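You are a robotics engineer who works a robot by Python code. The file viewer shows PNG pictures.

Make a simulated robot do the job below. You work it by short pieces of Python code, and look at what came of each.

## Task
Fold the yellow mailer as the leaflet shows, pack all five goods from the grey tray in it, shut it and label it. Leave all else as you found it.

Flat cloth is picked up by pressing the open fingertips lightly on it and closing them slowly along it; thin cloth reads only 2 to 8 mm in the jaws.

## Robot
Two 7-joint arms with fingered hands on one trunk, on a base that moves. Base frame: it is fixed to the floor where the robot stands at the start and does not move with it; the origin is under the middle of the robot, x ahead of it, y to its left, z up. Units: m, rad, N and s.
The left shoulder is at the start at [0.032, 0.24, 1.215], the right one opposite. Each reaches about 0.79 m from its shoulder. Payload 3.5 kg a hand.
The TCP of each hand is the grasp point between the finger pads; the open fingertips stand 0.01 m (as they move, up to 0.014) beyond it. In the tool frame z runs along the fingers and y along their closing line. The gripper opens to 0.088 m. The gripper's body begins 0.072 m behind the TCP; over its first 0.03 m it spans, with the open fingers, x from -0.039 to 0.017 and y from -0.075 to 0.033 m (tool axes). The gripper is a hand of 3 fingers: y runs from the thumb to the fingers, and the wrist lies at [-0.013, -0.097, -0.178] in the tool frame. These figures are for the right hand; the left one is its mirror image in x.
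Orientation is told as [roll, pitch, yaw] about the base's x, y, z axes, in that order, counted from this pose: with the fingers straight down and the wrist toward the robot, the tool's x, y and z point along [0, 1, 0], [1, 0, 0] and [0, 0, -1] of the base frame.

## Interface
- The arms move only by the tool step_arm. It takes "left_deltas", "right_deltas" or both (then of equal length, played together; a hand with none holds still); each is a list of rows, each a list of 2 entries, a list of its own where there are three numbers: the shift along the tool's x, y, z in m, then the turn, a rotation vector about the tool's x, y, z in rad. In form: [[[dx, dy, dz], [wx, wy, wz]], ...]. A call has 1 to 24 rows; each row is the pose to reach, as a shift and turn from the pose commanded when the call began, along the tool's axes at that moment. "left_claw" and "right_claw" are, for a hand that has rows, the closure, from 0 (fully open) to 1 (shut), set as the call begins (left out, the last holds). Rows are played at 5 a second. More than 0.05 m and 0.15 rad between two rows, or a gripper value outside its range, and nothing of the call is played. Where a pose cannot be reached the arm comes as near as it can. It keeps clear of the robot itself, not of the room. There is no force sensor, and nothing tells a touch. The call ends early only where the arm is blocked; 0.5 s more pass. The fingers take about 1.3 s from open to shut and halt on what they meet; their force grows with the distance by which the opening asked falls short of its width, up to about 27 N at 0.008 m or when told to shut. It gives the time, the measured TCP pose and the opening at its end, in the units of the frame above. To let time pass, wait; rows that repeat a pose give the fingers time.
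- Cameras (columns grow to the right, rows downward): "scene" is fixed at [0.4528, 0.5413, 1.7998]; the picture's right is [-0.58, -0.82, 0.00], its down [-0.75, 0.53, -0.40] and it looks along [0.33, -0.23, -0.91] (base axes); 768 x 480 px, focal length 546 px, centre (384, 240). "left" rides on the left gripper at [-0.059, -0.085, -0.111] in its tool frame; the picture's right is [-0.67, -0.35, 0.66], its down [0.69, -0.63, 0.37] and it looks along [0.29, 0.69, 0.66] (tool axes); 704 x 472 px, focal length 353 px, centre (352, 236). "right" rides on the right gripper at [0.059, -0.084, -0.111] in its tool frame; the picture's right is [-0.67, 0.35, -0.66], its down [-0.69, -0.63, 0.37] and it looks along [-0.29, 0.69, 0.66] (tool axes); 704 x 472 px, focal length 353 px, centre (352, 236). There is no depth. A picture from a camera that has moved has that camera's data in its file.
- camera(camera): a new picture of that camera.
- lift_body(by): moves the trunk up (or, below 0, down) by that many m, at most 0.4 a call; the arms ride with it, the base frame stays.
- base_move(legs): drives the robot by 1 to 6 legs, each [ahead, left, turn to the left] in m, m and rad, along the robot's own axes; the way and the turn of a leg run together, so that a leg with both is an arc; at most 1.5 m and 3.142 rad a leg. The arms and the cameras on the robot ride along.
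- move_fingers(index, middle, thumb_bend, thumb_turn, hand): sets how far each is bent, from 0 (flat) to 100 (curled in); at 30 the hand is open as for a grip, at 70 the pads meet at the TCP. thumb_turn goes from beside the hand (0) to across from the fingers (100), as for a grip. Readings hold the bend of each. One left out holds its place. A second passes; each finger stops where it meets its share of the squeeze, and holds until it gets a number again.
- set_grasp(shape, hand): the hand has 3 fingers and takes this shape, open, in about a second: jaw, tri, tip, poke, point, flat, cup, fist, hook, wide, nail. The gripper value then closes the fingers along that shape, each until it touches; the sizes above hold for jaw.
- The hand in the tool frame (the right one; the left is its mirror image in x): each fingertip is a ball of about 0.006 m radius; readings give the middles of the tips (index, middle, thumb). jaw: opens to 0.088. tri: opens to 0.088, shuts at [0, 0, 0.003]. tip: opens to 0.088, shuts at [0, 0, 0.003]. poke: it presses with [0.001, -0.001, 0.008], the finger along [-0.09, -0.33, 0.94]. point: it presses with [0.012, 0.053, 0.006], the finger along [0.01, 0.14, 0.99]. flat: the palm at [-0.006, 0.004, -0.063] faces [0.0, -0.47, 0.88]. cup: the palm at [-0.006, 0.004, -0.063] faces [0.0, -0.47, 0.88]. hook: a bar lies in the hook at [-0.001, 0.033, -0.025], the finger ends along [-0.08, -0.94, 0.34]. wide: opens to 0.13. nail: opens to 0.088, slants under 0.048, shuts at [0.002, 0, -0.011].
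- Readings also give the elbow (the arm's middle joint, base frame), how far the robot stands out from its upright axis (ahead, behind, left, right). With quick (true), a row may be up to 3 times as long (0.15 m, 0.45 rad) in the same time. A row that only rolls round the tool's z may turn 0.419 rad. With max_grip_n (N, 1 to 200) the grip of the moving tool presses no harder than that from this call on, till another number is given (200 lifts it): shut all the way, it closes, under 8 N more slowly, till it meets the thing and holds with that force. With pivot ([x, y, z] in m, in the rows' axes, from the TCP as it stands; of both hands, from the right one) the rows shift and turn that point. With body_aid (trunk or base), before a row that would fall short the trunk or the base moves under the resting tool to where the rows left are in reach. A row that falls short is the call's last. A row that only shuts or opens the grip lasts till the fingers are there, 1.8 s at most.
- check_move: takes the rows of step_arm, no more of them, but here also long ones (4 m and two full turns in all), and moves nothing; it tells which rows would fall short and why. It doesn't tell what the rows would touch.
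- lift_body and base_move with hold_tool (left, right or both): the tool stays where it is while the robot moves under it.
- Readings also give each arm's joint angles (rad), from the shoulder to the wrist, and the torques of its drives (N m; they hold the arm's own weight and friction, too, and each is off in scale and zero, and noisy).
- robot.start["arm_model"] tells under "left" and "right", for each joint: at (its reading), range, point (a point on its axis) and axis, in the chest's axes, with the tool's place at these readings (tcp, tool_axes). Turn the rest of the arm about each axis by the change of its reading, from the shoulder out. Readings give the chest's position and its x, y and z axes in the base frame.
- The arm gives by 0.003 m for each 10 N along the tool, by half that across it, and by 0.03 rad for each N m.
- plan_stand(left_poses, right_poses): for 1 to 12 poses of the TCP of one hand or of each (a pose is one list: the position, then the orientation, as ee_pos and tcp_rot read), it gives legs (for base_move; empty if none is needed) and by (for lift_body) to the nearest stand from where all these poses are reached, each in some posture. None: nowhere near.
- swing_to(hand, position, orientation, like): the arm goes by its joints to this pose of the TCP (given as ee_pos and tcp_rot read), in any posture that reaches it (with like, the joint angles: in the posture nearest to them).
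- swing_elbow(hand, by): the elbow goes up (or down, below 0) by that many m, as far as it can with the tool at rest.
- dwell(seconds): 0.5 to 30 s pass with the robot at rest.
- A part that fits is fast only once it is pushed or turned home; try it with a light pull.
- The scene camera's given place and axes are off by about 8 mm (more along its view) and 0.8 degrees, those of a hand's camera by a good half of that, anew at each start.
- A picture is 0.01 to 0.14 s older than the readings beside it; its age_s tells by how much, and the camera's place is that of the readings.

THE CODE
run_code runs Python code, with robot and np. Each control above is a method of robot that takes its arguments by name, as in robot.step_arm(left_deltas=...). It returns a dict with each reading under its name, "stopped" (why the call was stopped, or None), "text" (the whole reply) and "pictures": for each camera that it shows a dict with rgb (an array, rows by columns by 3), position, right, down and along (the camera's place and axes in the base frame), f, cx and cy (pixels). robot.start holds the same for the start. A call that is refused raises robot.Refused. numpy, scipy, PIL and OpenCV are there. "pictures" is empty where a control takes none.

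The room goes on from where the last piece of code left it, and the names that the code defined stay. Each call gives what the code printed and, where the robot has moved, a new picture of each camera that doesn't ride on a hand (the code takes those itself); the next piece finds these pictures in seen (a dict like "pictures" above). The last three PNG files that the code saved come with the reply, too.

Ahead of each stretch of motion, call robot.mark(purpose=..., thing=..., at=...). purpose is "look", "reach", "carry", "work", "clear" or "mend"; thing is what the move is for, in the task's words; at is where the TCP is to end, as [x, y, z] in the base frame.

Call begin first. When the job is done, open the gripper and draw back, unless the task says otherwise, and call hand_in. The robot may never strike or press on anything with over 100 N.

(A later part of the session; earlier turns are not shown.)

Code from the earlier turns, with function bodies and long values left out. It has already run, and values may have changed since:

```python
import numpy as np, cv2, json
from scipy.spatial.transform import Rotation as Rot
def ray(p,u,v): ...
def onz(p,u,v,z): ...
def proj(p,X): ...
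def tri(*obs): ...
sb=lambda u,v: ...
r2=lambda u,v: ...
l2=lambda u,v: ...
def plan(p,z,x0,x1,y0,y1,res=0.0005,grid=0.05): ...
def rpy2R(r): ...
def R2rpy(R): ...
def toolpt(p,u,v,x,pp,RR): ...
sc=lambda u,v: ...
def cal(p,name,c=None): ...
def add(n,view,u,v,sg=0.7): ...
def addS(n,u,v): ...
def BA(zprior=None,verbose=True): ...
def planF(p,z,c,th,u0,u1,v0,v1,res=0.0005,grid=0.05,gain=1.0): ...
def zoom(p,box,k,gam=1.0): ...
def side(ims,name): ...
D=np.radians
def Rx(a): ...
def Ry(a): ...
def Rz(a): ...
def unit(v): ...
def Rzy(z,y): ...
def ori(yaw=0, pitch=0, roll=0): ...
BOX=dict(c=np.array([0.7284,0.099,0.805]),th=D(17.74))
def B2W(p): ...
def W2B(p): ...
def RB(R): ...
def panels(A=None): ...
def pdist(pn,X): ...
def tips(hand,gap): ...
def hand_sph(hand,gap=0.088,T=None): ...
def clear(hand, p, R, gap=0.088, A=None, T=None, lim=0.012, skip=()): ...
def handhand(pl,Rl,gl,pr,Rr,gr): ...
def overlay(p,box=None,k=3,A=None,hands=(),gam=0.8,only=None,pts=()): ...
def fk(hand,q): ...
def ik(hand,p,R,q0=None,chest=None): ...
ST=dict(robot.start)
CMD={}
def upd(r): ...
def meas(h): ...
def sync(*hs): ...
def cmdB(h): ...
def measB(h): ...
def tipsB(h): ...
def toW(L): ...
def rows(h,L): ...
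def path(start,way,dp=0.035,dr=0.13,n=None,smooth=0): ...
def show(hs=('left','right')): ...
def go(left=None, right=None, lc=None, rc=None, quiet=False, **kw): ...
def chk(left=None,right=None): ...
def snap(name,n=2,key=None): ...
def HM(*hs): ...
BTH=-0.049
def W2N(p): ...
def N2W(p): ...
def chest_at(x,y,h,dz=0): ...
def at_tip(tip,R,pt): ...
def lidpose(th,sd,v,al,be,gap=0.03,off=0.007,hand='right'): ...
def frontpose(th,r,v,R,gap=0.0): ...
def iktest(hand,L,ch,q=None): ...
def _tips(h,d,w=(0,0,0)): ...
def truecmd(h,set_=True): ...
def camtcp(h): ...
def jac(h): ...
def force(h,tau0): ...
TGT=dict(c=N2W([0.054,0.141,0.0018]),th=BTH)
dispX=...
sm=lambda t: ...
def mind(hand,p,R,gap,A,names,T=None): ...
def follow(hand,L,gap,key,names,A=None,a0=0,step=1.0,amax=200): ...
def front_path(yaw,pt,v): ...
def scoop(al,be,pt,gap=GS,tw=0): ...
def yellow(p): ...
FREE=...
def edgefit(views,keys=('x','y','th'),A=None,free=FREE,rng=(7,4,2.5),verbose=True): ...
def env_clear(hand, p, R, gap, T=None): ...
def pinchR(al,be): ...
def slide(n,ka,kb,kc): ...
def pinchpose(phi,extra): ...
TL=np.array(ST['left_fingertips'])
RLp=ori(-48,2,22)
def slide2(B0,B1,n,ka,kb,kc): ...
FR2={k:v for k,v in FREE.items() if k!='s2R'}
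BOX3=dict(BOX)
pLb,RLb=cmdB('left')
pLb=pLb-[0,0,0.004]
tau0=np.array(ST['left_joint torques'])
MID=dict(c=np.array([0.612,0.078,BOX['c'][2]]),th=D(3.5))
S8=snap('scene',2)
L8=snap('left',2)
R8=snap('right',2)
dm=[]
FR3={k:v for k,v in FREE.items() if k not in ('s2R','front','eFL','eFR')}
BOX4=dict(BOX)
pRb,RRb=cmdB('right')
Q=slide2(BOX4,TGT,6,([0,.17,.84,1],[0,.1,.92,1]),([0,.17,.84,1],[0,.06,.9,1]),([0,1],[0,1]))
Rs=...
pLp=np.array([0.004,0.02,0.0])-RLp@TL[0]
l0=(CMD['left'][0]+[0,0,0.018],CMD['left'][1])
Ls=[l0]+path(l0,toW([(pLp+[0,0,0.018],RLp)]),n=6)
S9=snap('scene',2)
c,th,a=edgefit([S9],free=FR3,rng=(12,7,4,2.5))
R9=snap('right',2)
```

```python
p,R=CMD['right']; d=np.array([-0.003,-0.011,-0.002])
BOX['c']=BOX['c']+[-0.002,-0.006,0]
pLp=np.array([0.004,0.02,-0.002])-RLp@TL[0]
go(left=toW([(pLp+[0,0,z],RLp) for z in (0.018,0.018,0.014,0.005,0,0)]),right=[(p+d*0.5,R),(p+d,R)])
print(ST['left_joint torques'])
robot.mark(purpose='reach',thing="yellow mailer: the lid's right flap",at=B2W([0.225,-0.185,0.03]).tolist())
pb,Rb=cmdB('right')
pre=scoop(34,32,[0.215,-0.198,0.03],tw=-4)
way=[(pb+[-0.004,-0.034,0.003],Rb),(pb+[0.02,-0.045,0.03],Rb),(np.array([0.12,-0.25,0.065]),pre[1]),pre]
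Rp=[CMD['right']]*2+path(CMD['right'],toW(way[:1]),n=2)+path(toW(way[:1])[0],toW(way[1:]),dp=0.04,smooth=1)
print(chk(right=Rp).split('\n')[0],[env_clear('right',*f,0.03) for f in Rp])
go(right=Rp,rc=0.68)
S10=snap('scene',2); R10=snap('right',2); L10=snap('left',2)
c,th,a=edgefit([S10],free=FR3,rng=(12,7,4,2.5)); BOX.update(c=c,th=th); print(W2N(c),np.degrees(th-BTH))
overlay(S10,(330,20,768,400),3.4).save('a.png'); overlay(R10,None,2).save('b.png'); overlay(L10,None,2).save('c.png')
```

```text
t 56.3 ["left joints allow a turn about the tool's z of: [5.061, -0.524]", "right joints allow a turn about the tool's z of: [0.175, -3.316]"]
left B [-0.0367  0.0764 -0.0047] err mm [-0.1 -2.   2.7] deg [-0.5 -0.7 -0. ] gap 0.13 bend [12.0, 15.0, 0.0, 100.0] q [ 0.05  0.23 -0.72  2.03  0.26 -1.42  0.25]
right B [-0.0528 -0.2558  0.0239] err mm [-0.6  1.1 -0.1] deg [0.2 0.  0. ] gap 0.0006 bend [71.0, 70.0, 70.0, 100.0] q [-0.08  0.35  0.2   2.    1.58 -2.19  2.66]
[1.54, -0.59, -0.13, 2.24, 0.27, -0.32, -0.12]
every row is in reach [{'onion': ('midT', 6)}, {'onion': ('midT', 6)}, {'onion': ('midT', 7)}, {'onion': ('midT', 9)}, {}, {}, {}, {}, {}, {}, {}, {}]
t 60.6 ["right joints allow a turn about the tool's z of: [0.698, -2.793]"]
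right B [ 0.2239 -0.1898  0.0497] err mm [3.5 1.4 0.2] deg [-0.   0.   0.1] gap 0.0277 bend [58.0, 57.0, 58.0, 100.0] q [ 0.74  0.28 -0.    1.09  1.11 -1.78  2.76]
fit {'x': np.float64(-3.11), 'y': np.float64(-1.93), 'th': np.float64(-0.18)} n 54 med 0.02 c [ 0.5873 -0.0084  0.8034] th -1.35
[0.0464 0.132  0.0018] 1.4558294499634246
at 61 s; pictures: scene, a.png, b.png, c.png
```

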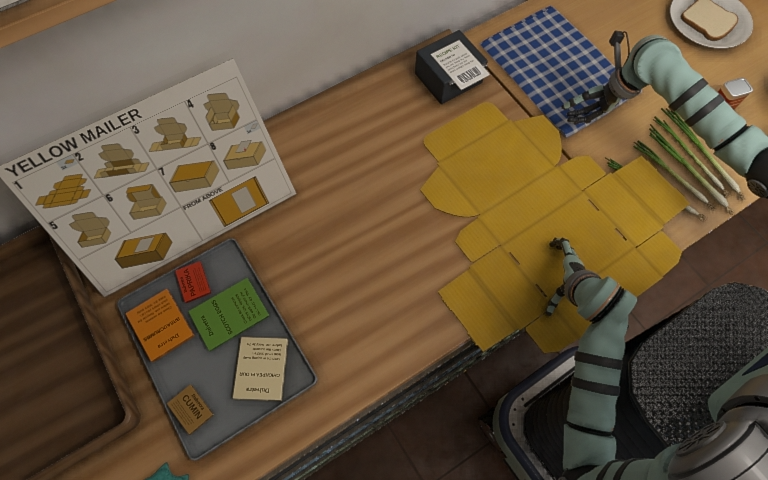

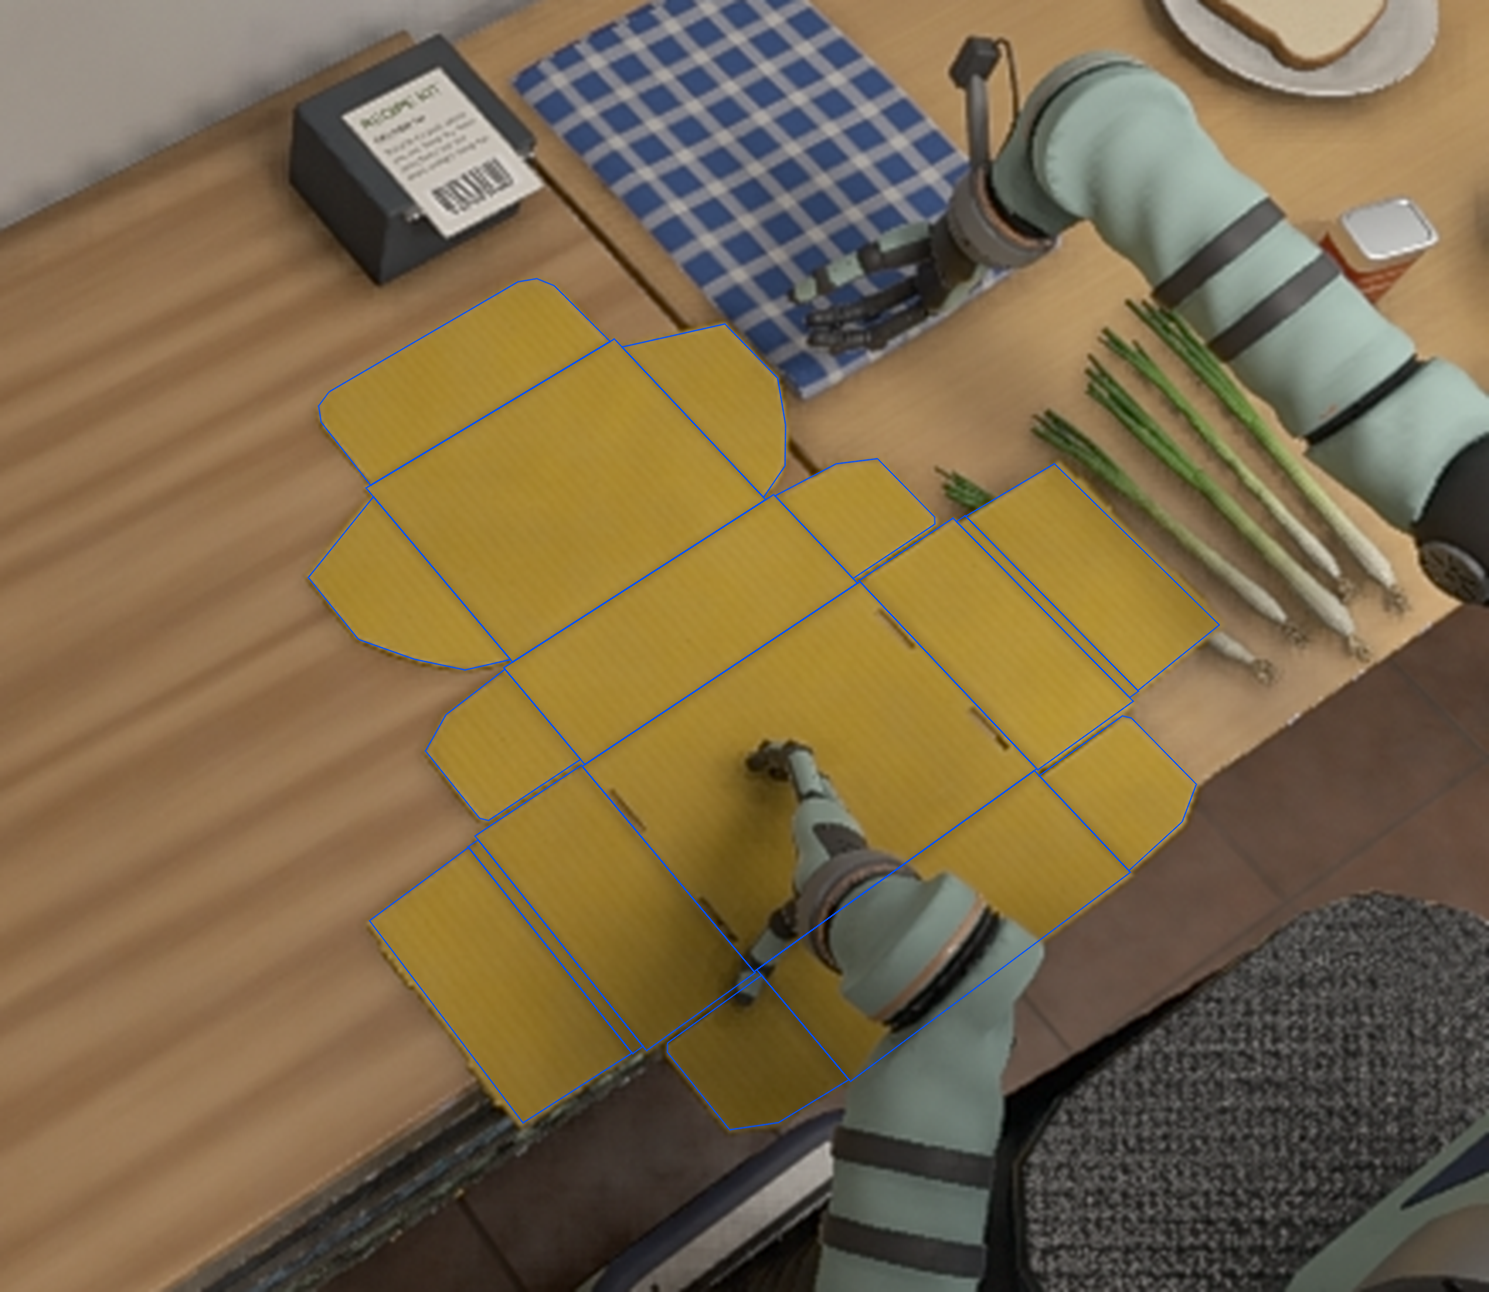

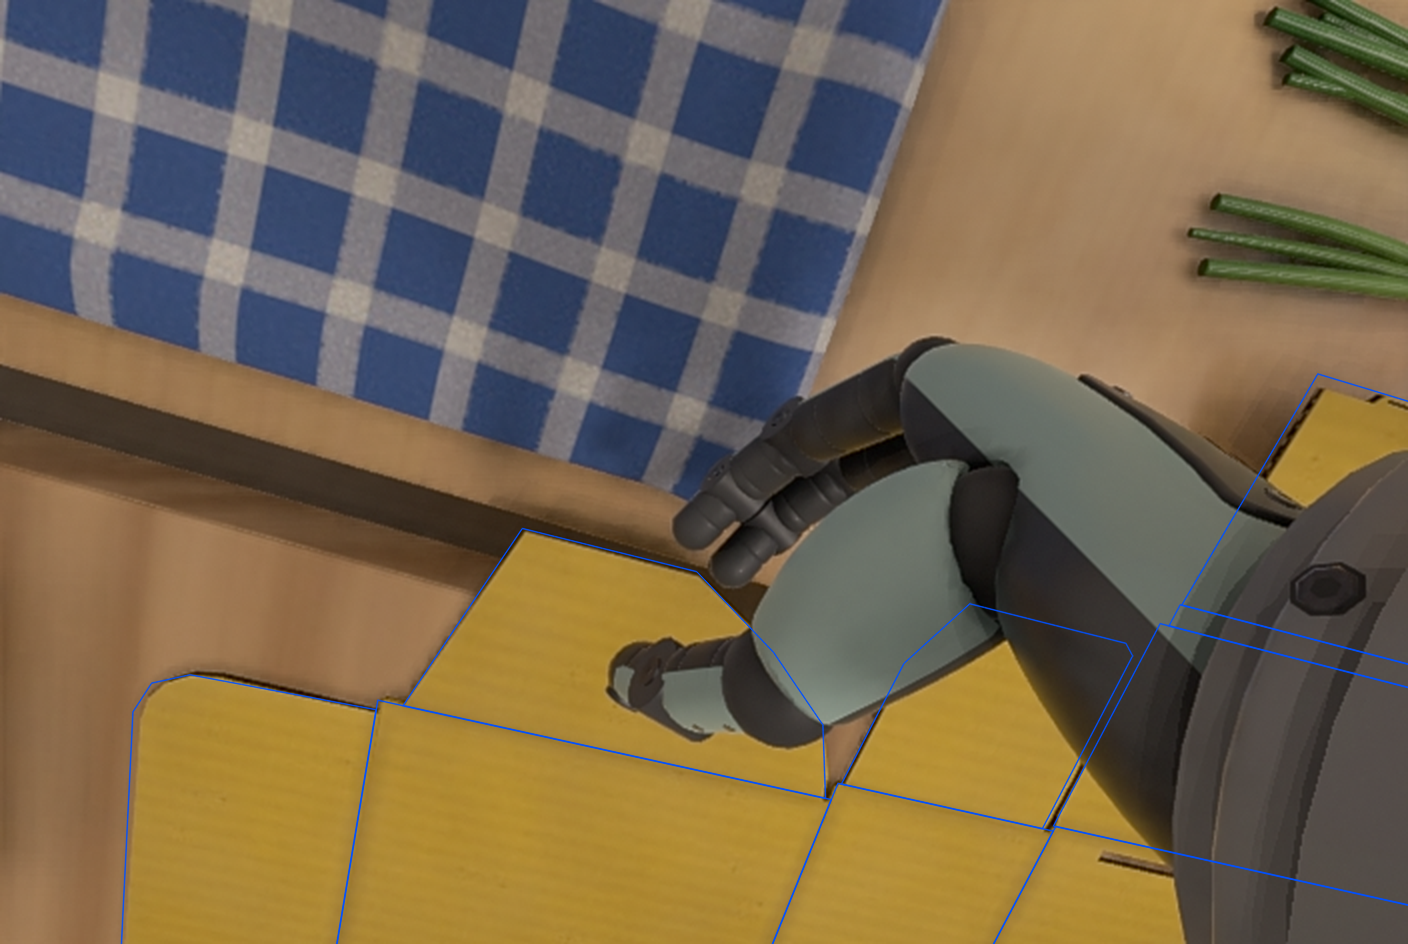

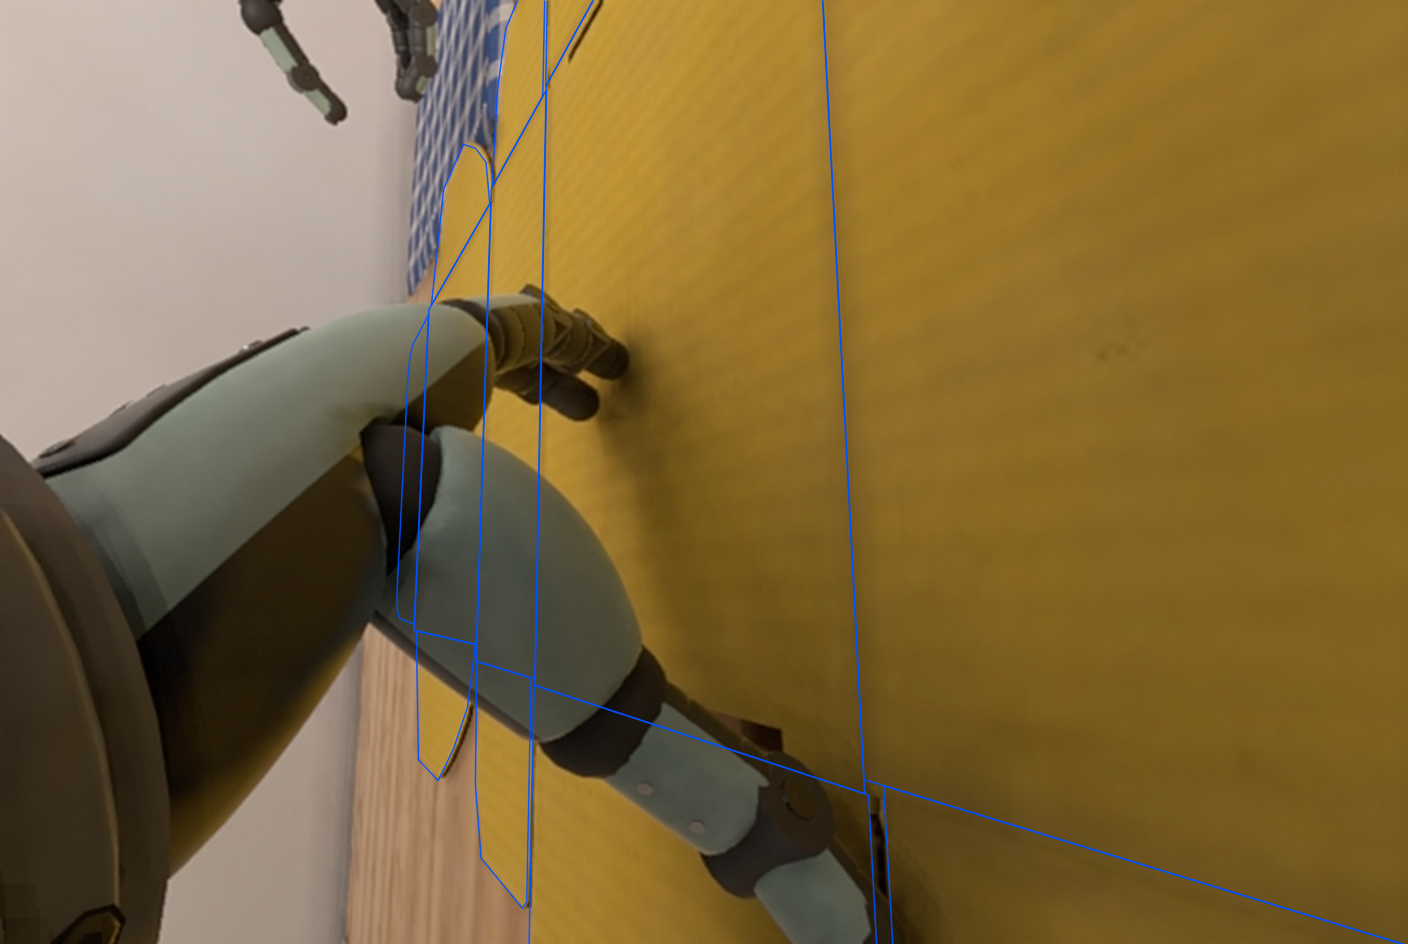

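```python
truecmd('right'); truecmd('left')
G_=0.028
sc_=[scoop(34,32,[0.222,-0.190,0.006],G_,-4),scoop(34,32,[0.225,-0.185,-0.0105],G_,-4),scoop(34,31,[0.237,-0.166,-0.011],G_,-4),scoop(34,29,[0.244,-0.152,-0.007],G_,-2)]
def lidarc(ths,off=0.0085):
    return [lidpose(t,0.168,np.interp(t,[5,15,60],[-0.14,-0.13,-0.124]),np.interp(t,[5,45,90,125],[33,20,-5,-24]),np.interp(t,[5,20,45],[22,9,3]),G_,off) for t in ths]
ths=[5,11,18,26,34,42,50,58,66,74,82,90,97,104,110,116,121]
arc=lidarc(ths)
pl_,Rl_=cmdB('left')
for (p,R),t in zip(sc_+arc,[0]*4+ths):
    print(t,env_clear('right',B2W(p),RB(R),G_),clear('right',p,R,G_,dict(back=t),lim=0.008),{k:v for k,v in clear('left',pl_+[0,0,.006],Rl_,T=TL,A=dict(back=t),lim=0.015,skip=('base','front','eFL','sL')).items()},handhand(pl_,Rl_,0.13,p,R,G_)[2])
P=path(CMD['right'],toW(sc_[:1]),n=2)+toW(sc_[1:]+arc)
print(chk(right=P).split('\n')[0]); print([round(float(np.linalg.norm(Rot.from_matrix(a[1].T@b[1]).as_rotvec())),2) for a,b in zip(P[:-1],P[1:])])
```

```text
right cmd fix mm [-0.6  0.  -0. ] deg [-0.    0.04  0.08]
left cmd fix mm [0.4 0.6 0.6] deg [-0.04  0.   -0.03]
0 {'towel': ('midT', 12)} {} {} 282
0 {'table': ('midT', 6), 'towel': ('idxT', -4)} {} {} 281
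0 {'table': ('midT', 6), 'towel': ('idx', -2)} {'dR': ('mid', 3)} {} 275
0 {'bench': ('midT', 4), 'table': ('idx', 11), 'towel': ('idx', 2)} {'dR': ('mid', -3)} {} 272
5 {'bench': ('midT', 1)} {'dR': ('mid', -2)} {} 264
11 {} {'dR': ('mid', -1)} {} 260
18 {} {'dR': ('mid', 1)} {} 257
26 {} {'dR': ('midT', 3)} {} 254
34 {} {'dR': ('idxT', 3)} {} 251
42 {} {'dR': ('idxT', 2)} {} 247
50 {} {'dR': ('idxT', 2)} {} 238
58 {} {'dR': ('idxT', 2)} {} 229
66 {} {'dR': ('idxT', 2)} {} 220
74 {} {'dR': ('idxT', 2)} {} 212
82 {} {'dR': ('midT', 3)} {} 203
90 {} {'dR': ('idxT', 3)} {} 195
97 {} {'dR': ('midT', 2)} {} 188
104 {} {'dR': ('midT', 2)} {} 181
110 {} {'dR': ('midT', 3)} {} 174
116 {} {'dR': ('idxT', 2)} {} 167
121 {} {'dR': ('idxT', 3)} {} 162
every row is in reach
[0.0, 0.0, 0.02, 0.05, 0.18, 0.17, 0.2, 0.18, 0.16, 0.16, 0.16, 0.16, 0.16, 0.16, 0.16, 0.16, 0.14, 0.14, 0.12, 0.12, 0.1]
at 61 s; pictures: scene
```

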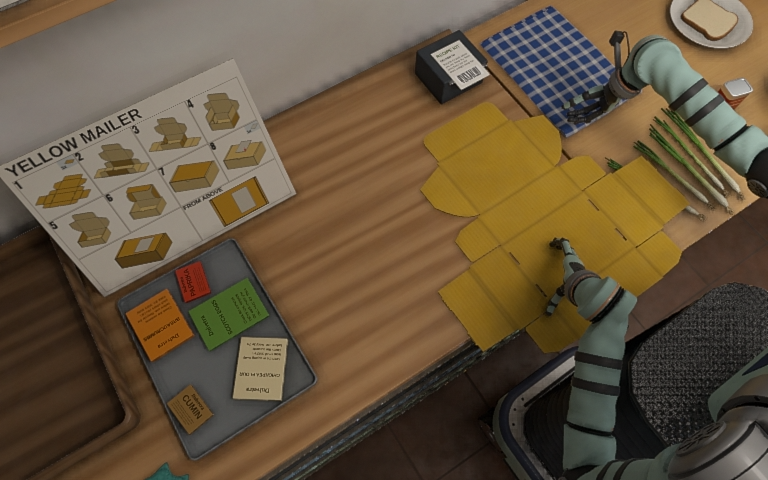

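```python
sc_=[scoop(34,32,[0.209,-0.183,0.008],G_,-4),scoop(34,32,[0.210,-0.180,-0.010],G_,-4),scoop(34,31,[0.229,-0.164,-0.011],G_,-4),scoop(34,29,[0.241,-0.152,-0.006],G_,-2)]
print([(env_clear('right',B2W(p),RB(R),G_),clear('right',p,R,G_)) for p,R in sc_])
arc=lidarc([6,11,18,26,34,42])
P=path(CMD['right'],toW(sc_[:1]),n=2)+toW(sc_[1:])+path(toW(sc_)[-1],toW(arc),dr=0.125)
robot.mark(purpose='work',thing='yellow mailer: fold the back wall up',at=B2W(lidarc([120])[0][0]).tolist())
p,R=CMD['left']
go(left=[(p-[0,0,0.002],R)],right=P)
print(ST['left_joint torques'],ST['right_joint torques'])
S11=snap('scene',2); R11=snap('right',2); L11=snap('left',2); A=dict(back=42)
overlay(S11,(330,20,768,400),3.4,A=A).save('a.png'); overlay(R11,None,2,A=A).save('b.png'); overlay(L11,None,2,A=A).save('c.png')
```

```text
[({}, {}), ({'table': ('midT', 7), 'towel': ('mid', -3)}, {'dR': ('midT', 11)}), ({'table': ('midT', 6), 'towel': ('mid', -2)}, {'dR': ('mid', 3)}), ({'bench': ('midT', 4), 'table': ('idx', 12), 'towel': ('idx', 3)}, {'dR': ('mid', -4)})]
t 63.9 ["left joints allow a turn about the tool's z of: [5.236, -0.524]", "right joints allow a turn about the tool's z of: [1.396, -1.571]"]
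left B [-0.0329  0.0798 -0.0062] err mm [ 0.5 -1.1  2.6] deg [-1.3 -1.2 -0. ] gap 0.13 bend [13.0, 15.0, 0.0, 100.0] q [ 0.04  0.24 -0.72  2.04  0.26 -1.4   0.25]
right B [ 0.1969 -0.1286  0.122 ] err mm [ 2.5  0.1 -0.1] deg [-0.2 -0.1 -0.4] gap 0.0277 bend [57.0, 58.0, 58.0, 100.0] q [ 0.42  0.22  0.08  1.36  1.56 -1.09  1.57]
[0.36, 0.87, -0.54, 0.06, 0.44, -0.95, -0.3] [11.84, 1.26, 0.61, 4.43, 0.71, 0.13, -0.09]
at 64 s; pictures: scene, a.png, b.png, c.png
```

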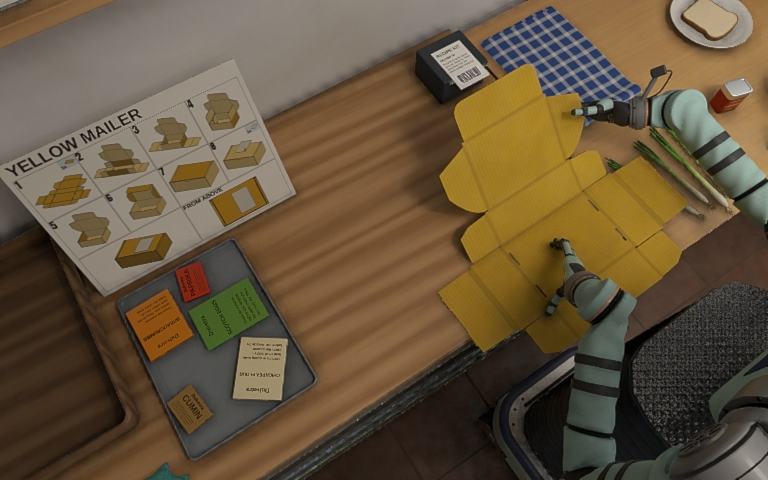

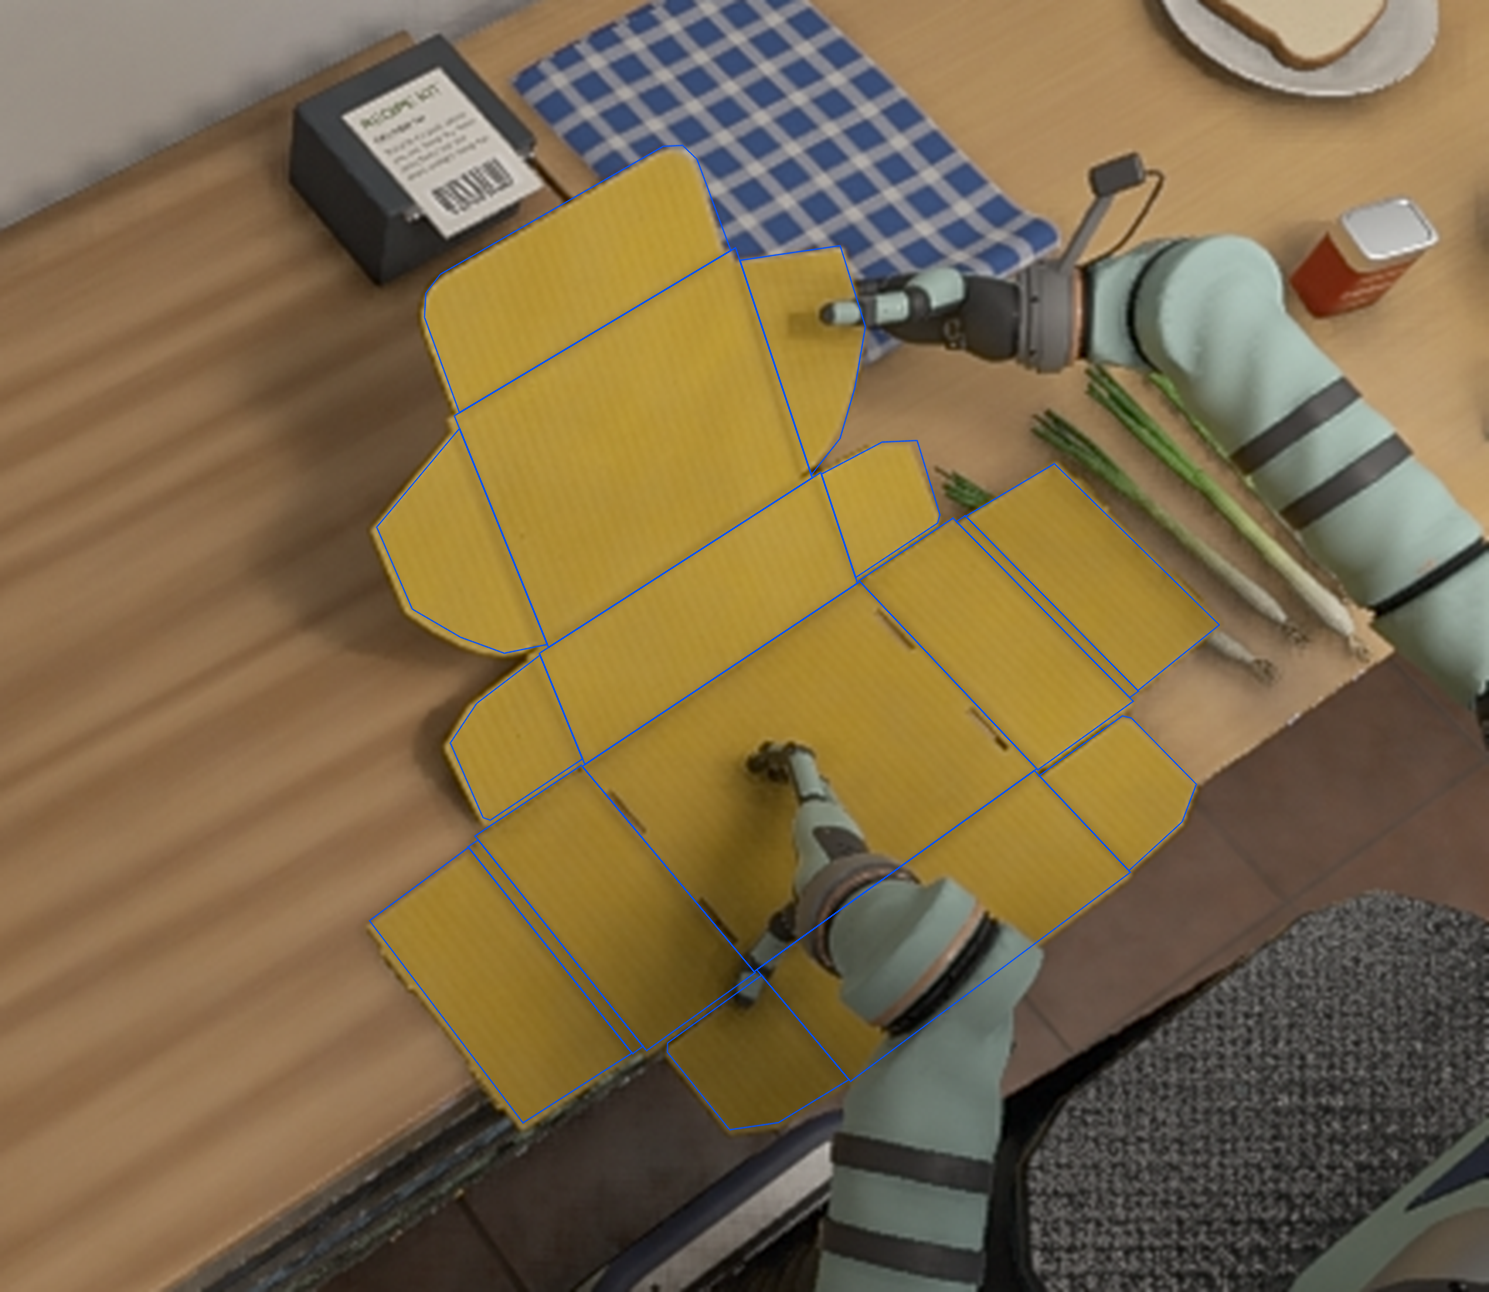

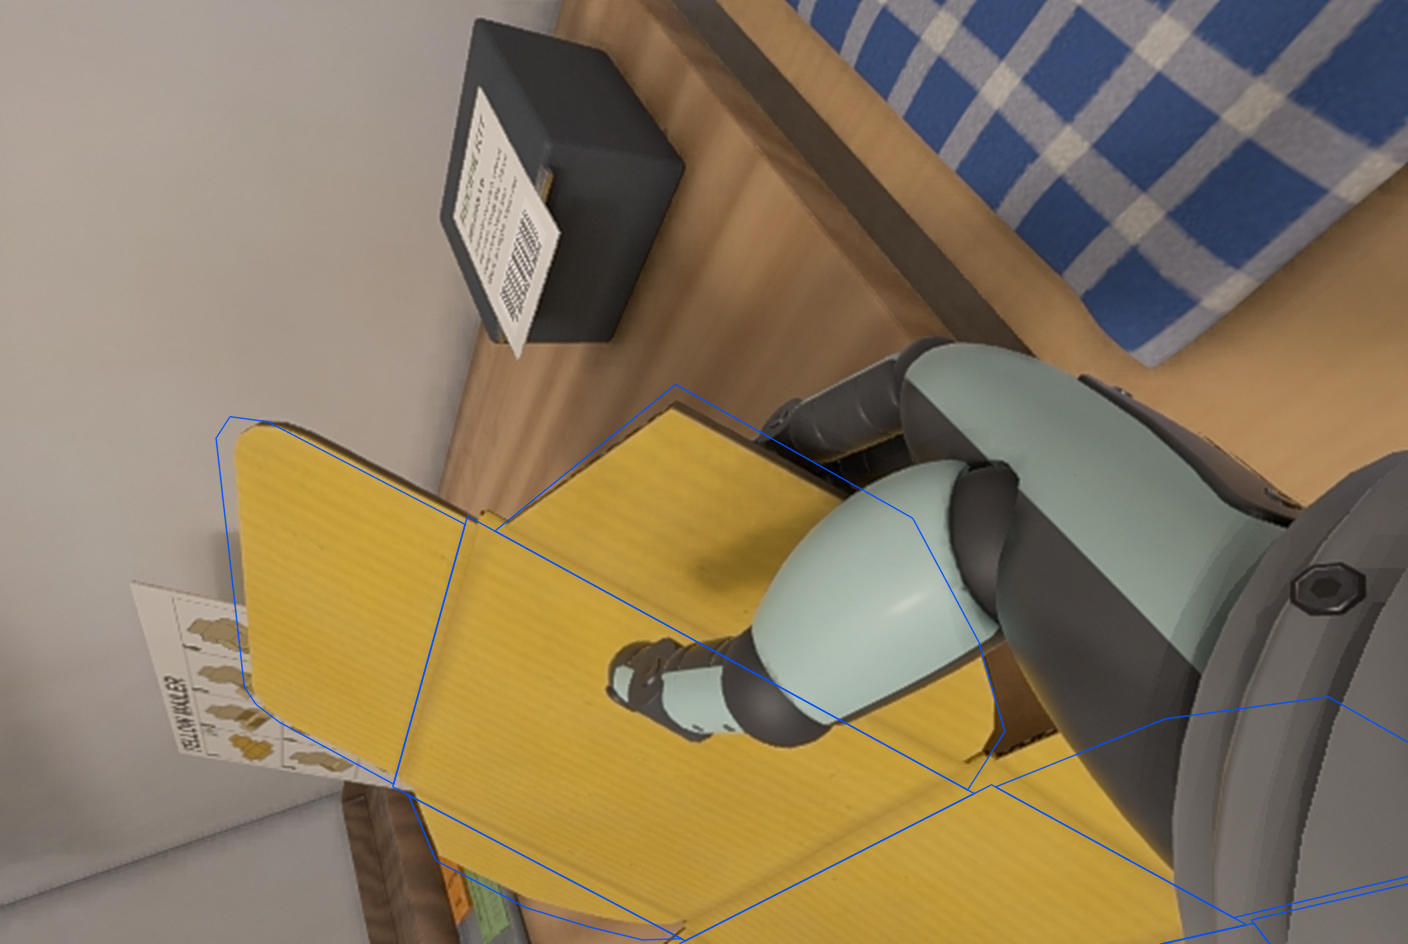

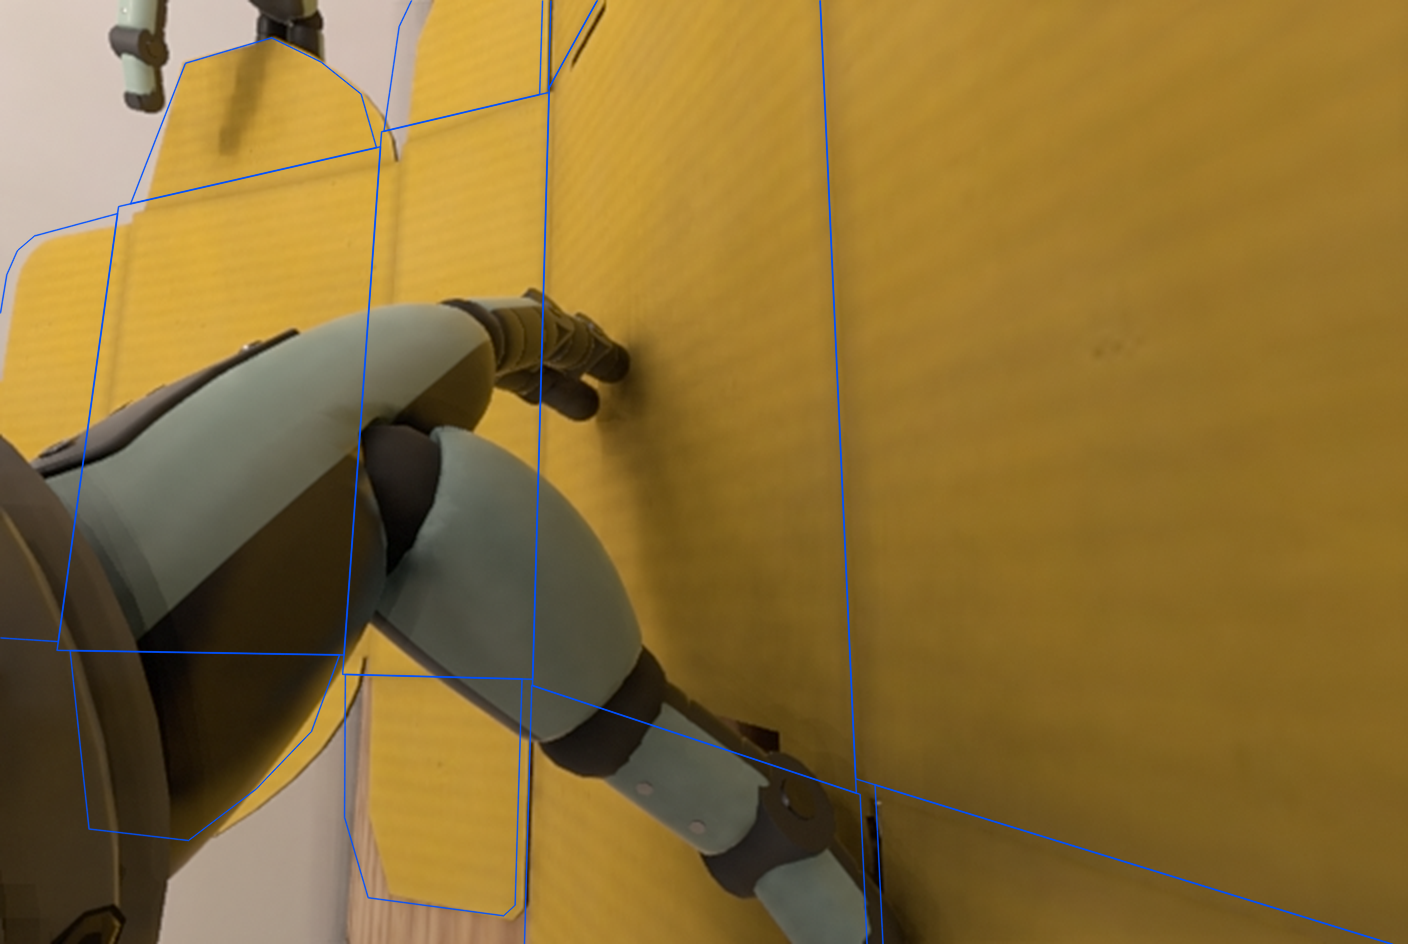

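```python
arc=lidarc([50,58,66,74,82,90,97,104,110,116,121])
P=path(CMD['right'],toW(arc),dr=0.135)
go(right=P)
print(ST['left_joint torques'],ST['right_joint torques'])
S12=snap('scene',2); R12=snap('right',2); L12=snap('left',2); A=dict(back=116,lid=5,dR=6)
overlay(S12,(330,20,768,400),3.4,A=A).save('a.png'); overlay(R12,None,2,A=A).save('b.png'); overlay(L12,None,2,A=A).save('c.png')
```

```text
t 66.8 ["right joints allow a turn about the tool's z of: [1.92, -4.189]"]
right B [-0.022  -0.1254  0.1406] err mm [-0.3 -0.4  0.2] deg [-0.1  0.1 -0.1] gap 0.0273 bend [57.0, 58.0, 58.0, 100.0] q [-0.25  0.19  0.03  2.01  2.02 -0.95 -0.3 ]
[-0.27, 1.15, -0.69, 0.35, 0.51, -0.92, -0.31] [1.88, 0.97, 0.85, 3.97, 0.19, 0.06, 0.01]
at 67 s; pictures: scene, a.png, b.png, c.png
```

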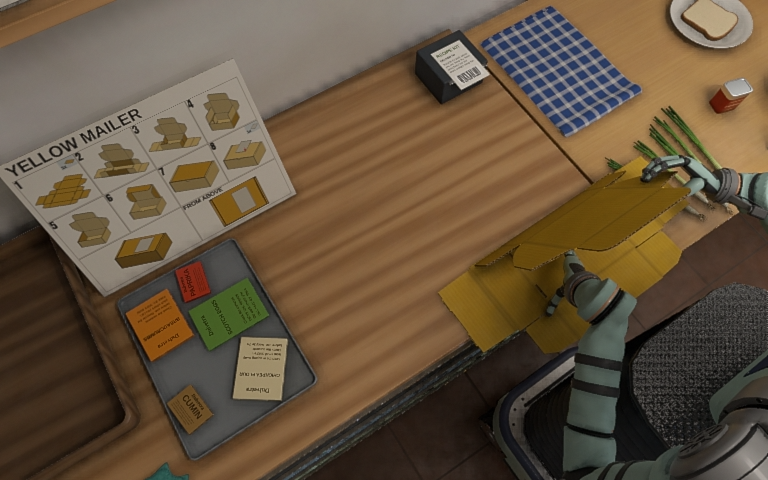

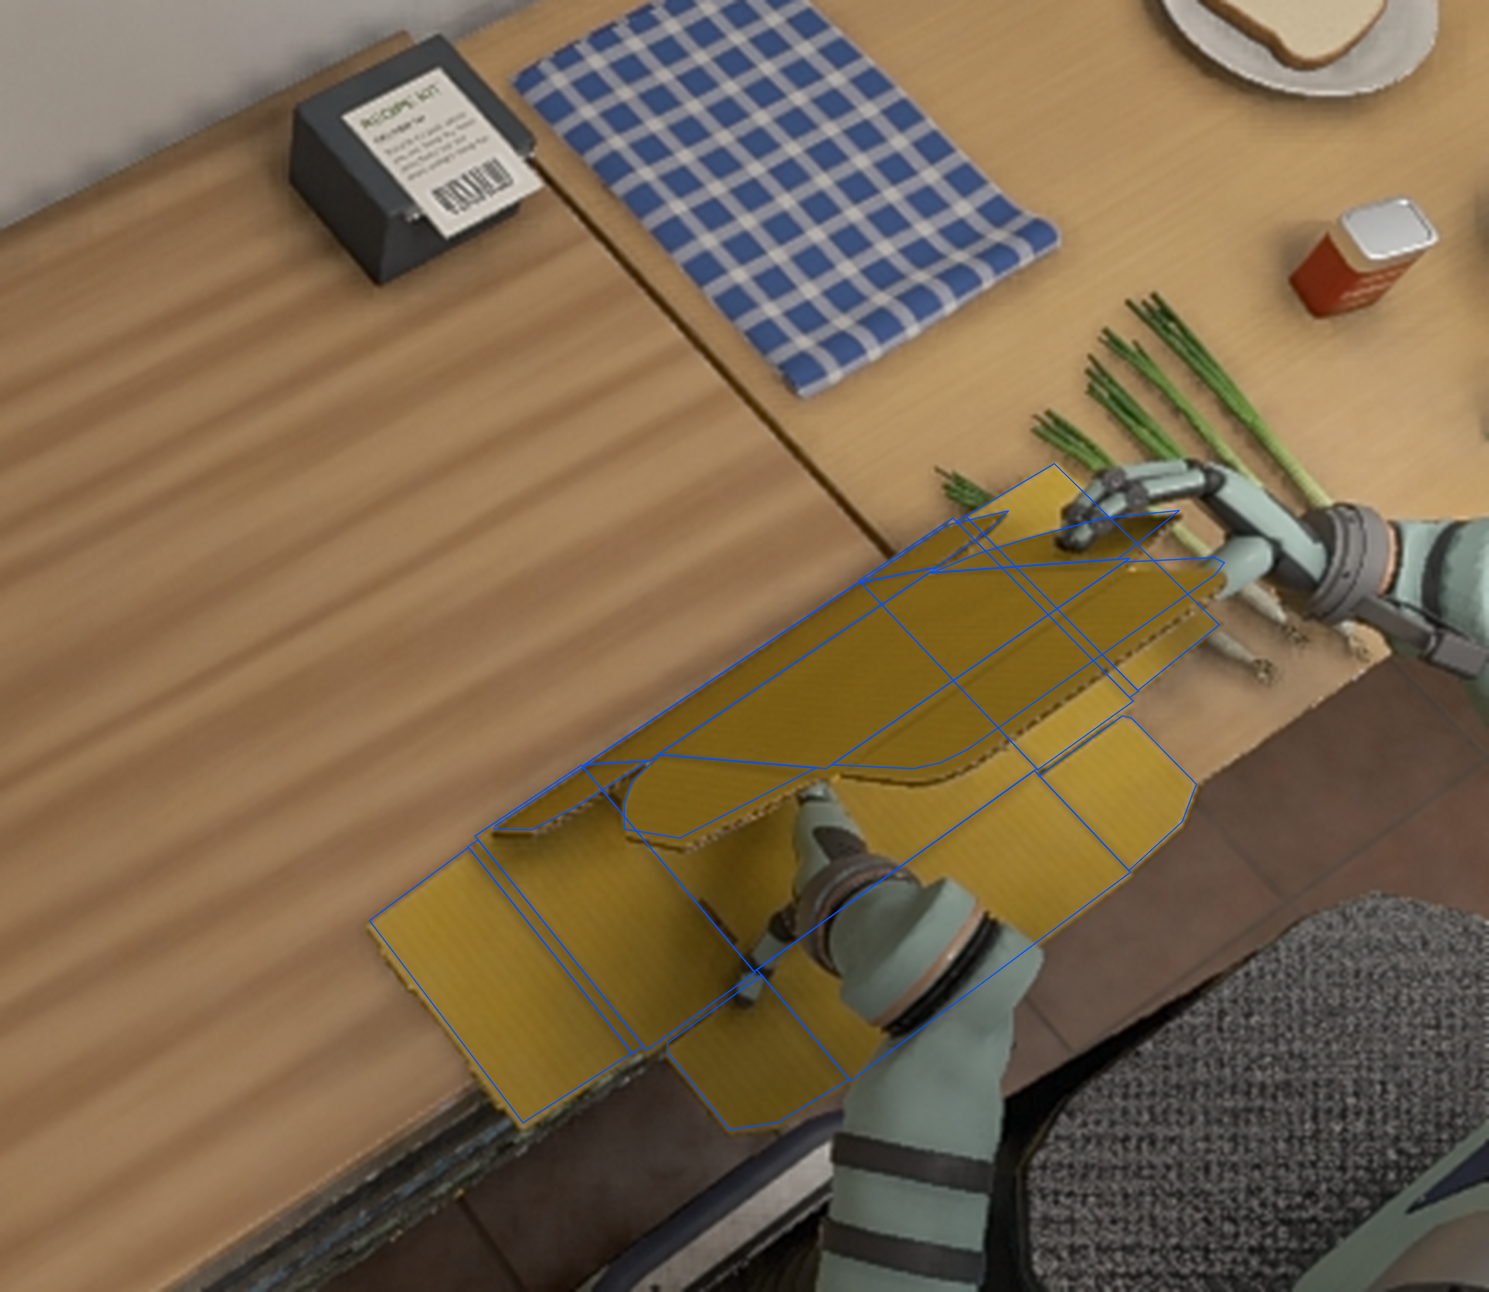

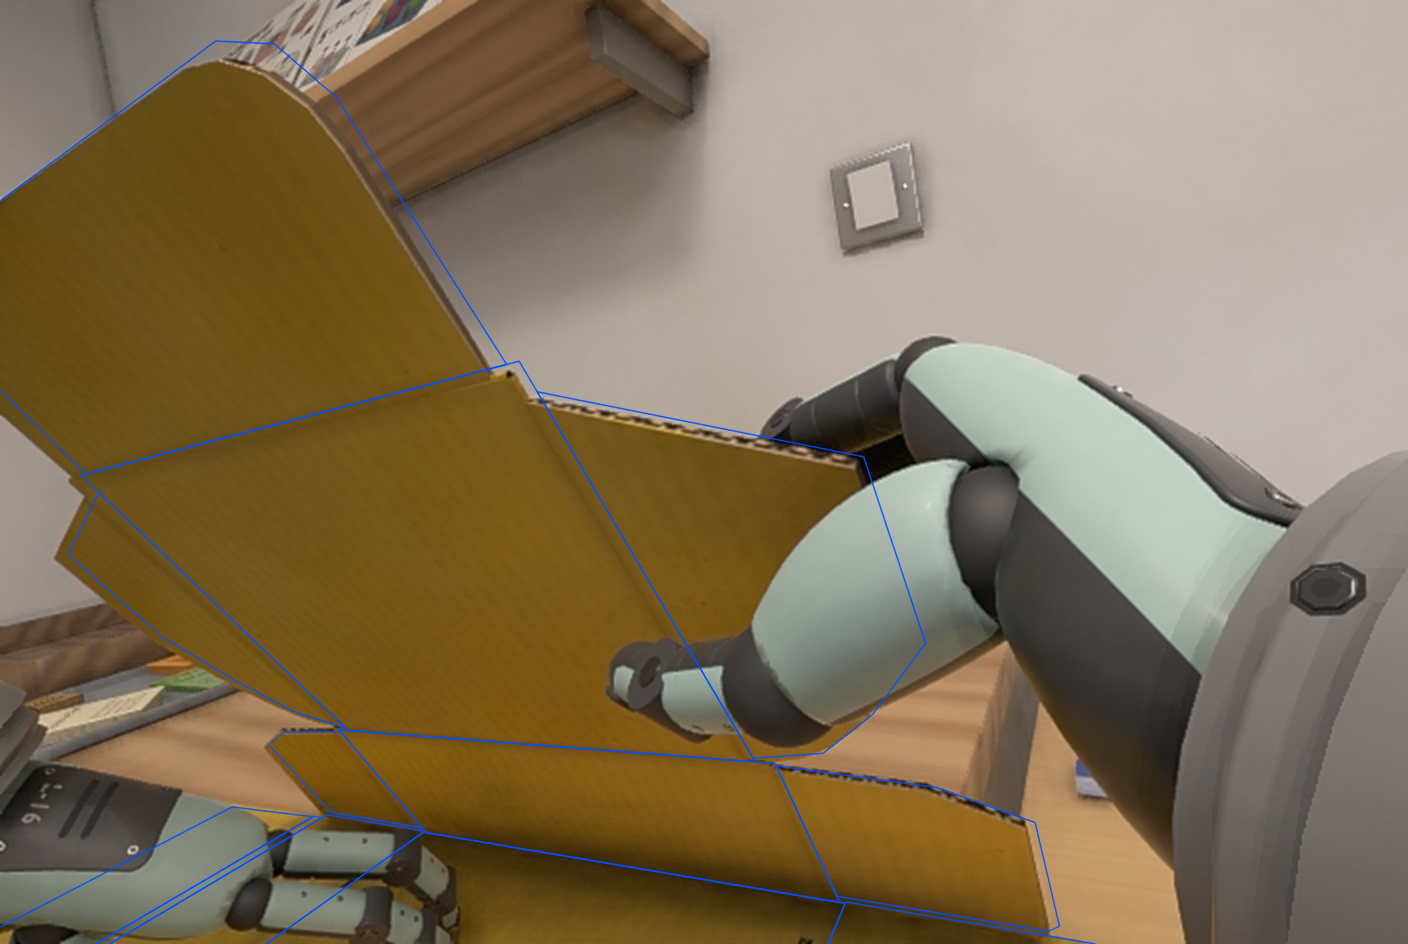

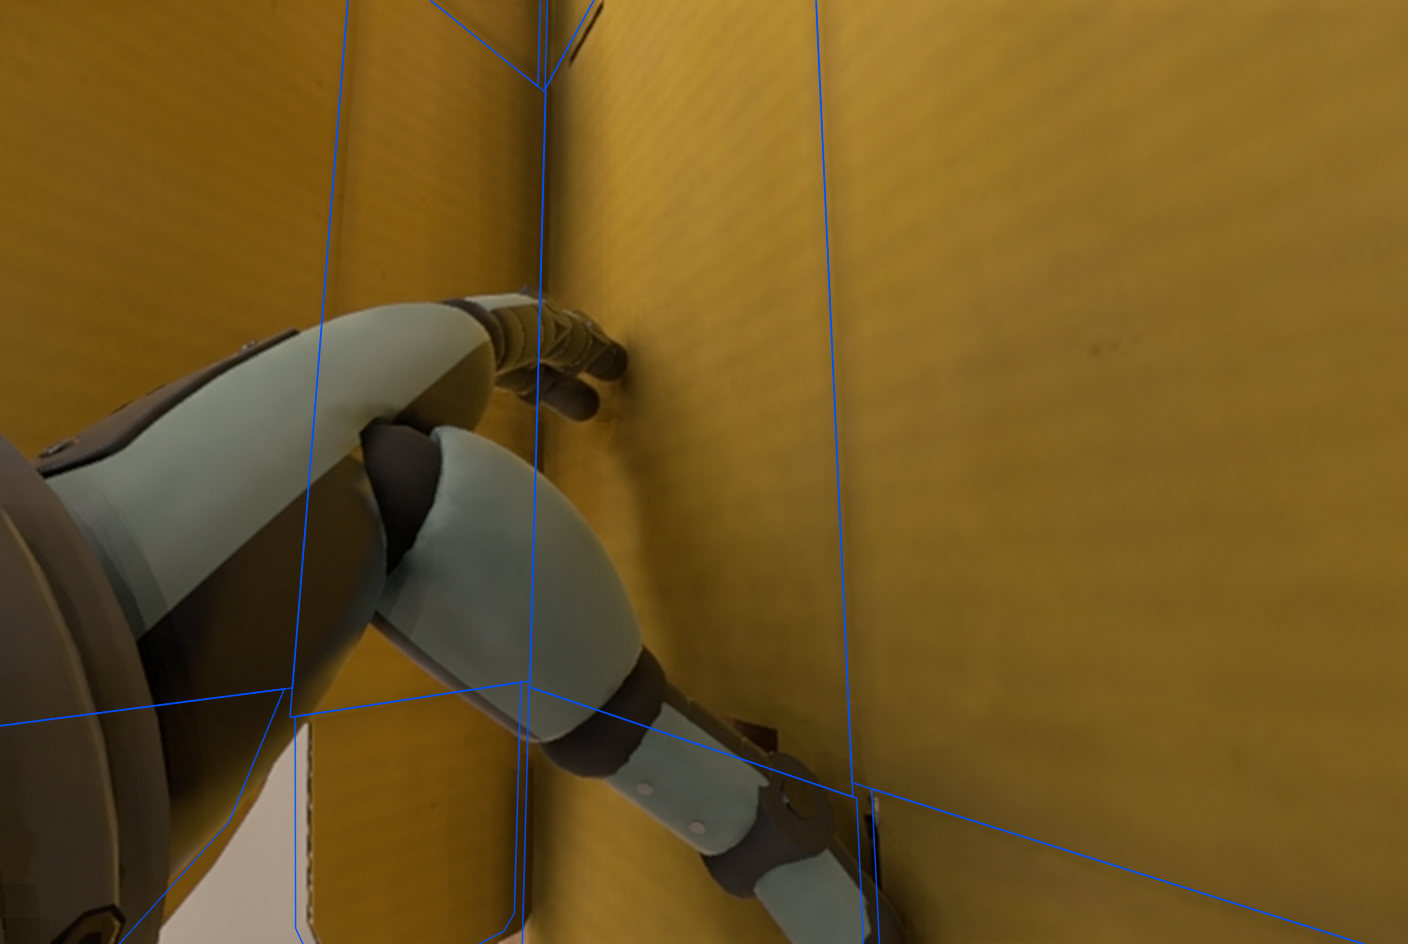

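```python
def lidopen(t): # open jaw, TCP on the plane at angle t
    p,R=lidpose(t,0.168,-0.135,-15,0,0.0,0.006); return p,R
robot.mark(purpose='clear',thing='yellow mailer: back wall',at=B2W(lidopen(96)[0]).tolist())
P=path(CMD['right'],toW([lidopen(t) for t in (118,110,103,96)]),n=6)
go(right=P,rc=0.0)
print(tipsB('right'))
S13=snap('scene',2); R13=snap('right',2); L13=snap('left',2); A=dict(back=90,lid=0)
overlay(S13,(330,20,768,400),3.4,A=A).save('a.png'); overlay(R13,None,2,A=A).save('b.png')
```

```text
t 69.3 ["right joints allow a turn about the tool's z of: [2.443, -1.571]"]
right B [ 0.0596 -0.1369  0.1716] err mm [1.2 0.3 1.6] deg [ 0.2 -0.  -0.3] gap 0.0798 bend [40.0, 30.0, 35.0, 97.0] q [ 0.09  0.57 -0.12  1.89  1.84 -0.81  0.51]
[[ 0.0958 -0.1313  0.1781]
 [ 0.1103 -0.1375  0.1672]
 [ 0.0108 -0.1361  0.1665]]
at 71 s; pictures: scene, a.png, b.png
```

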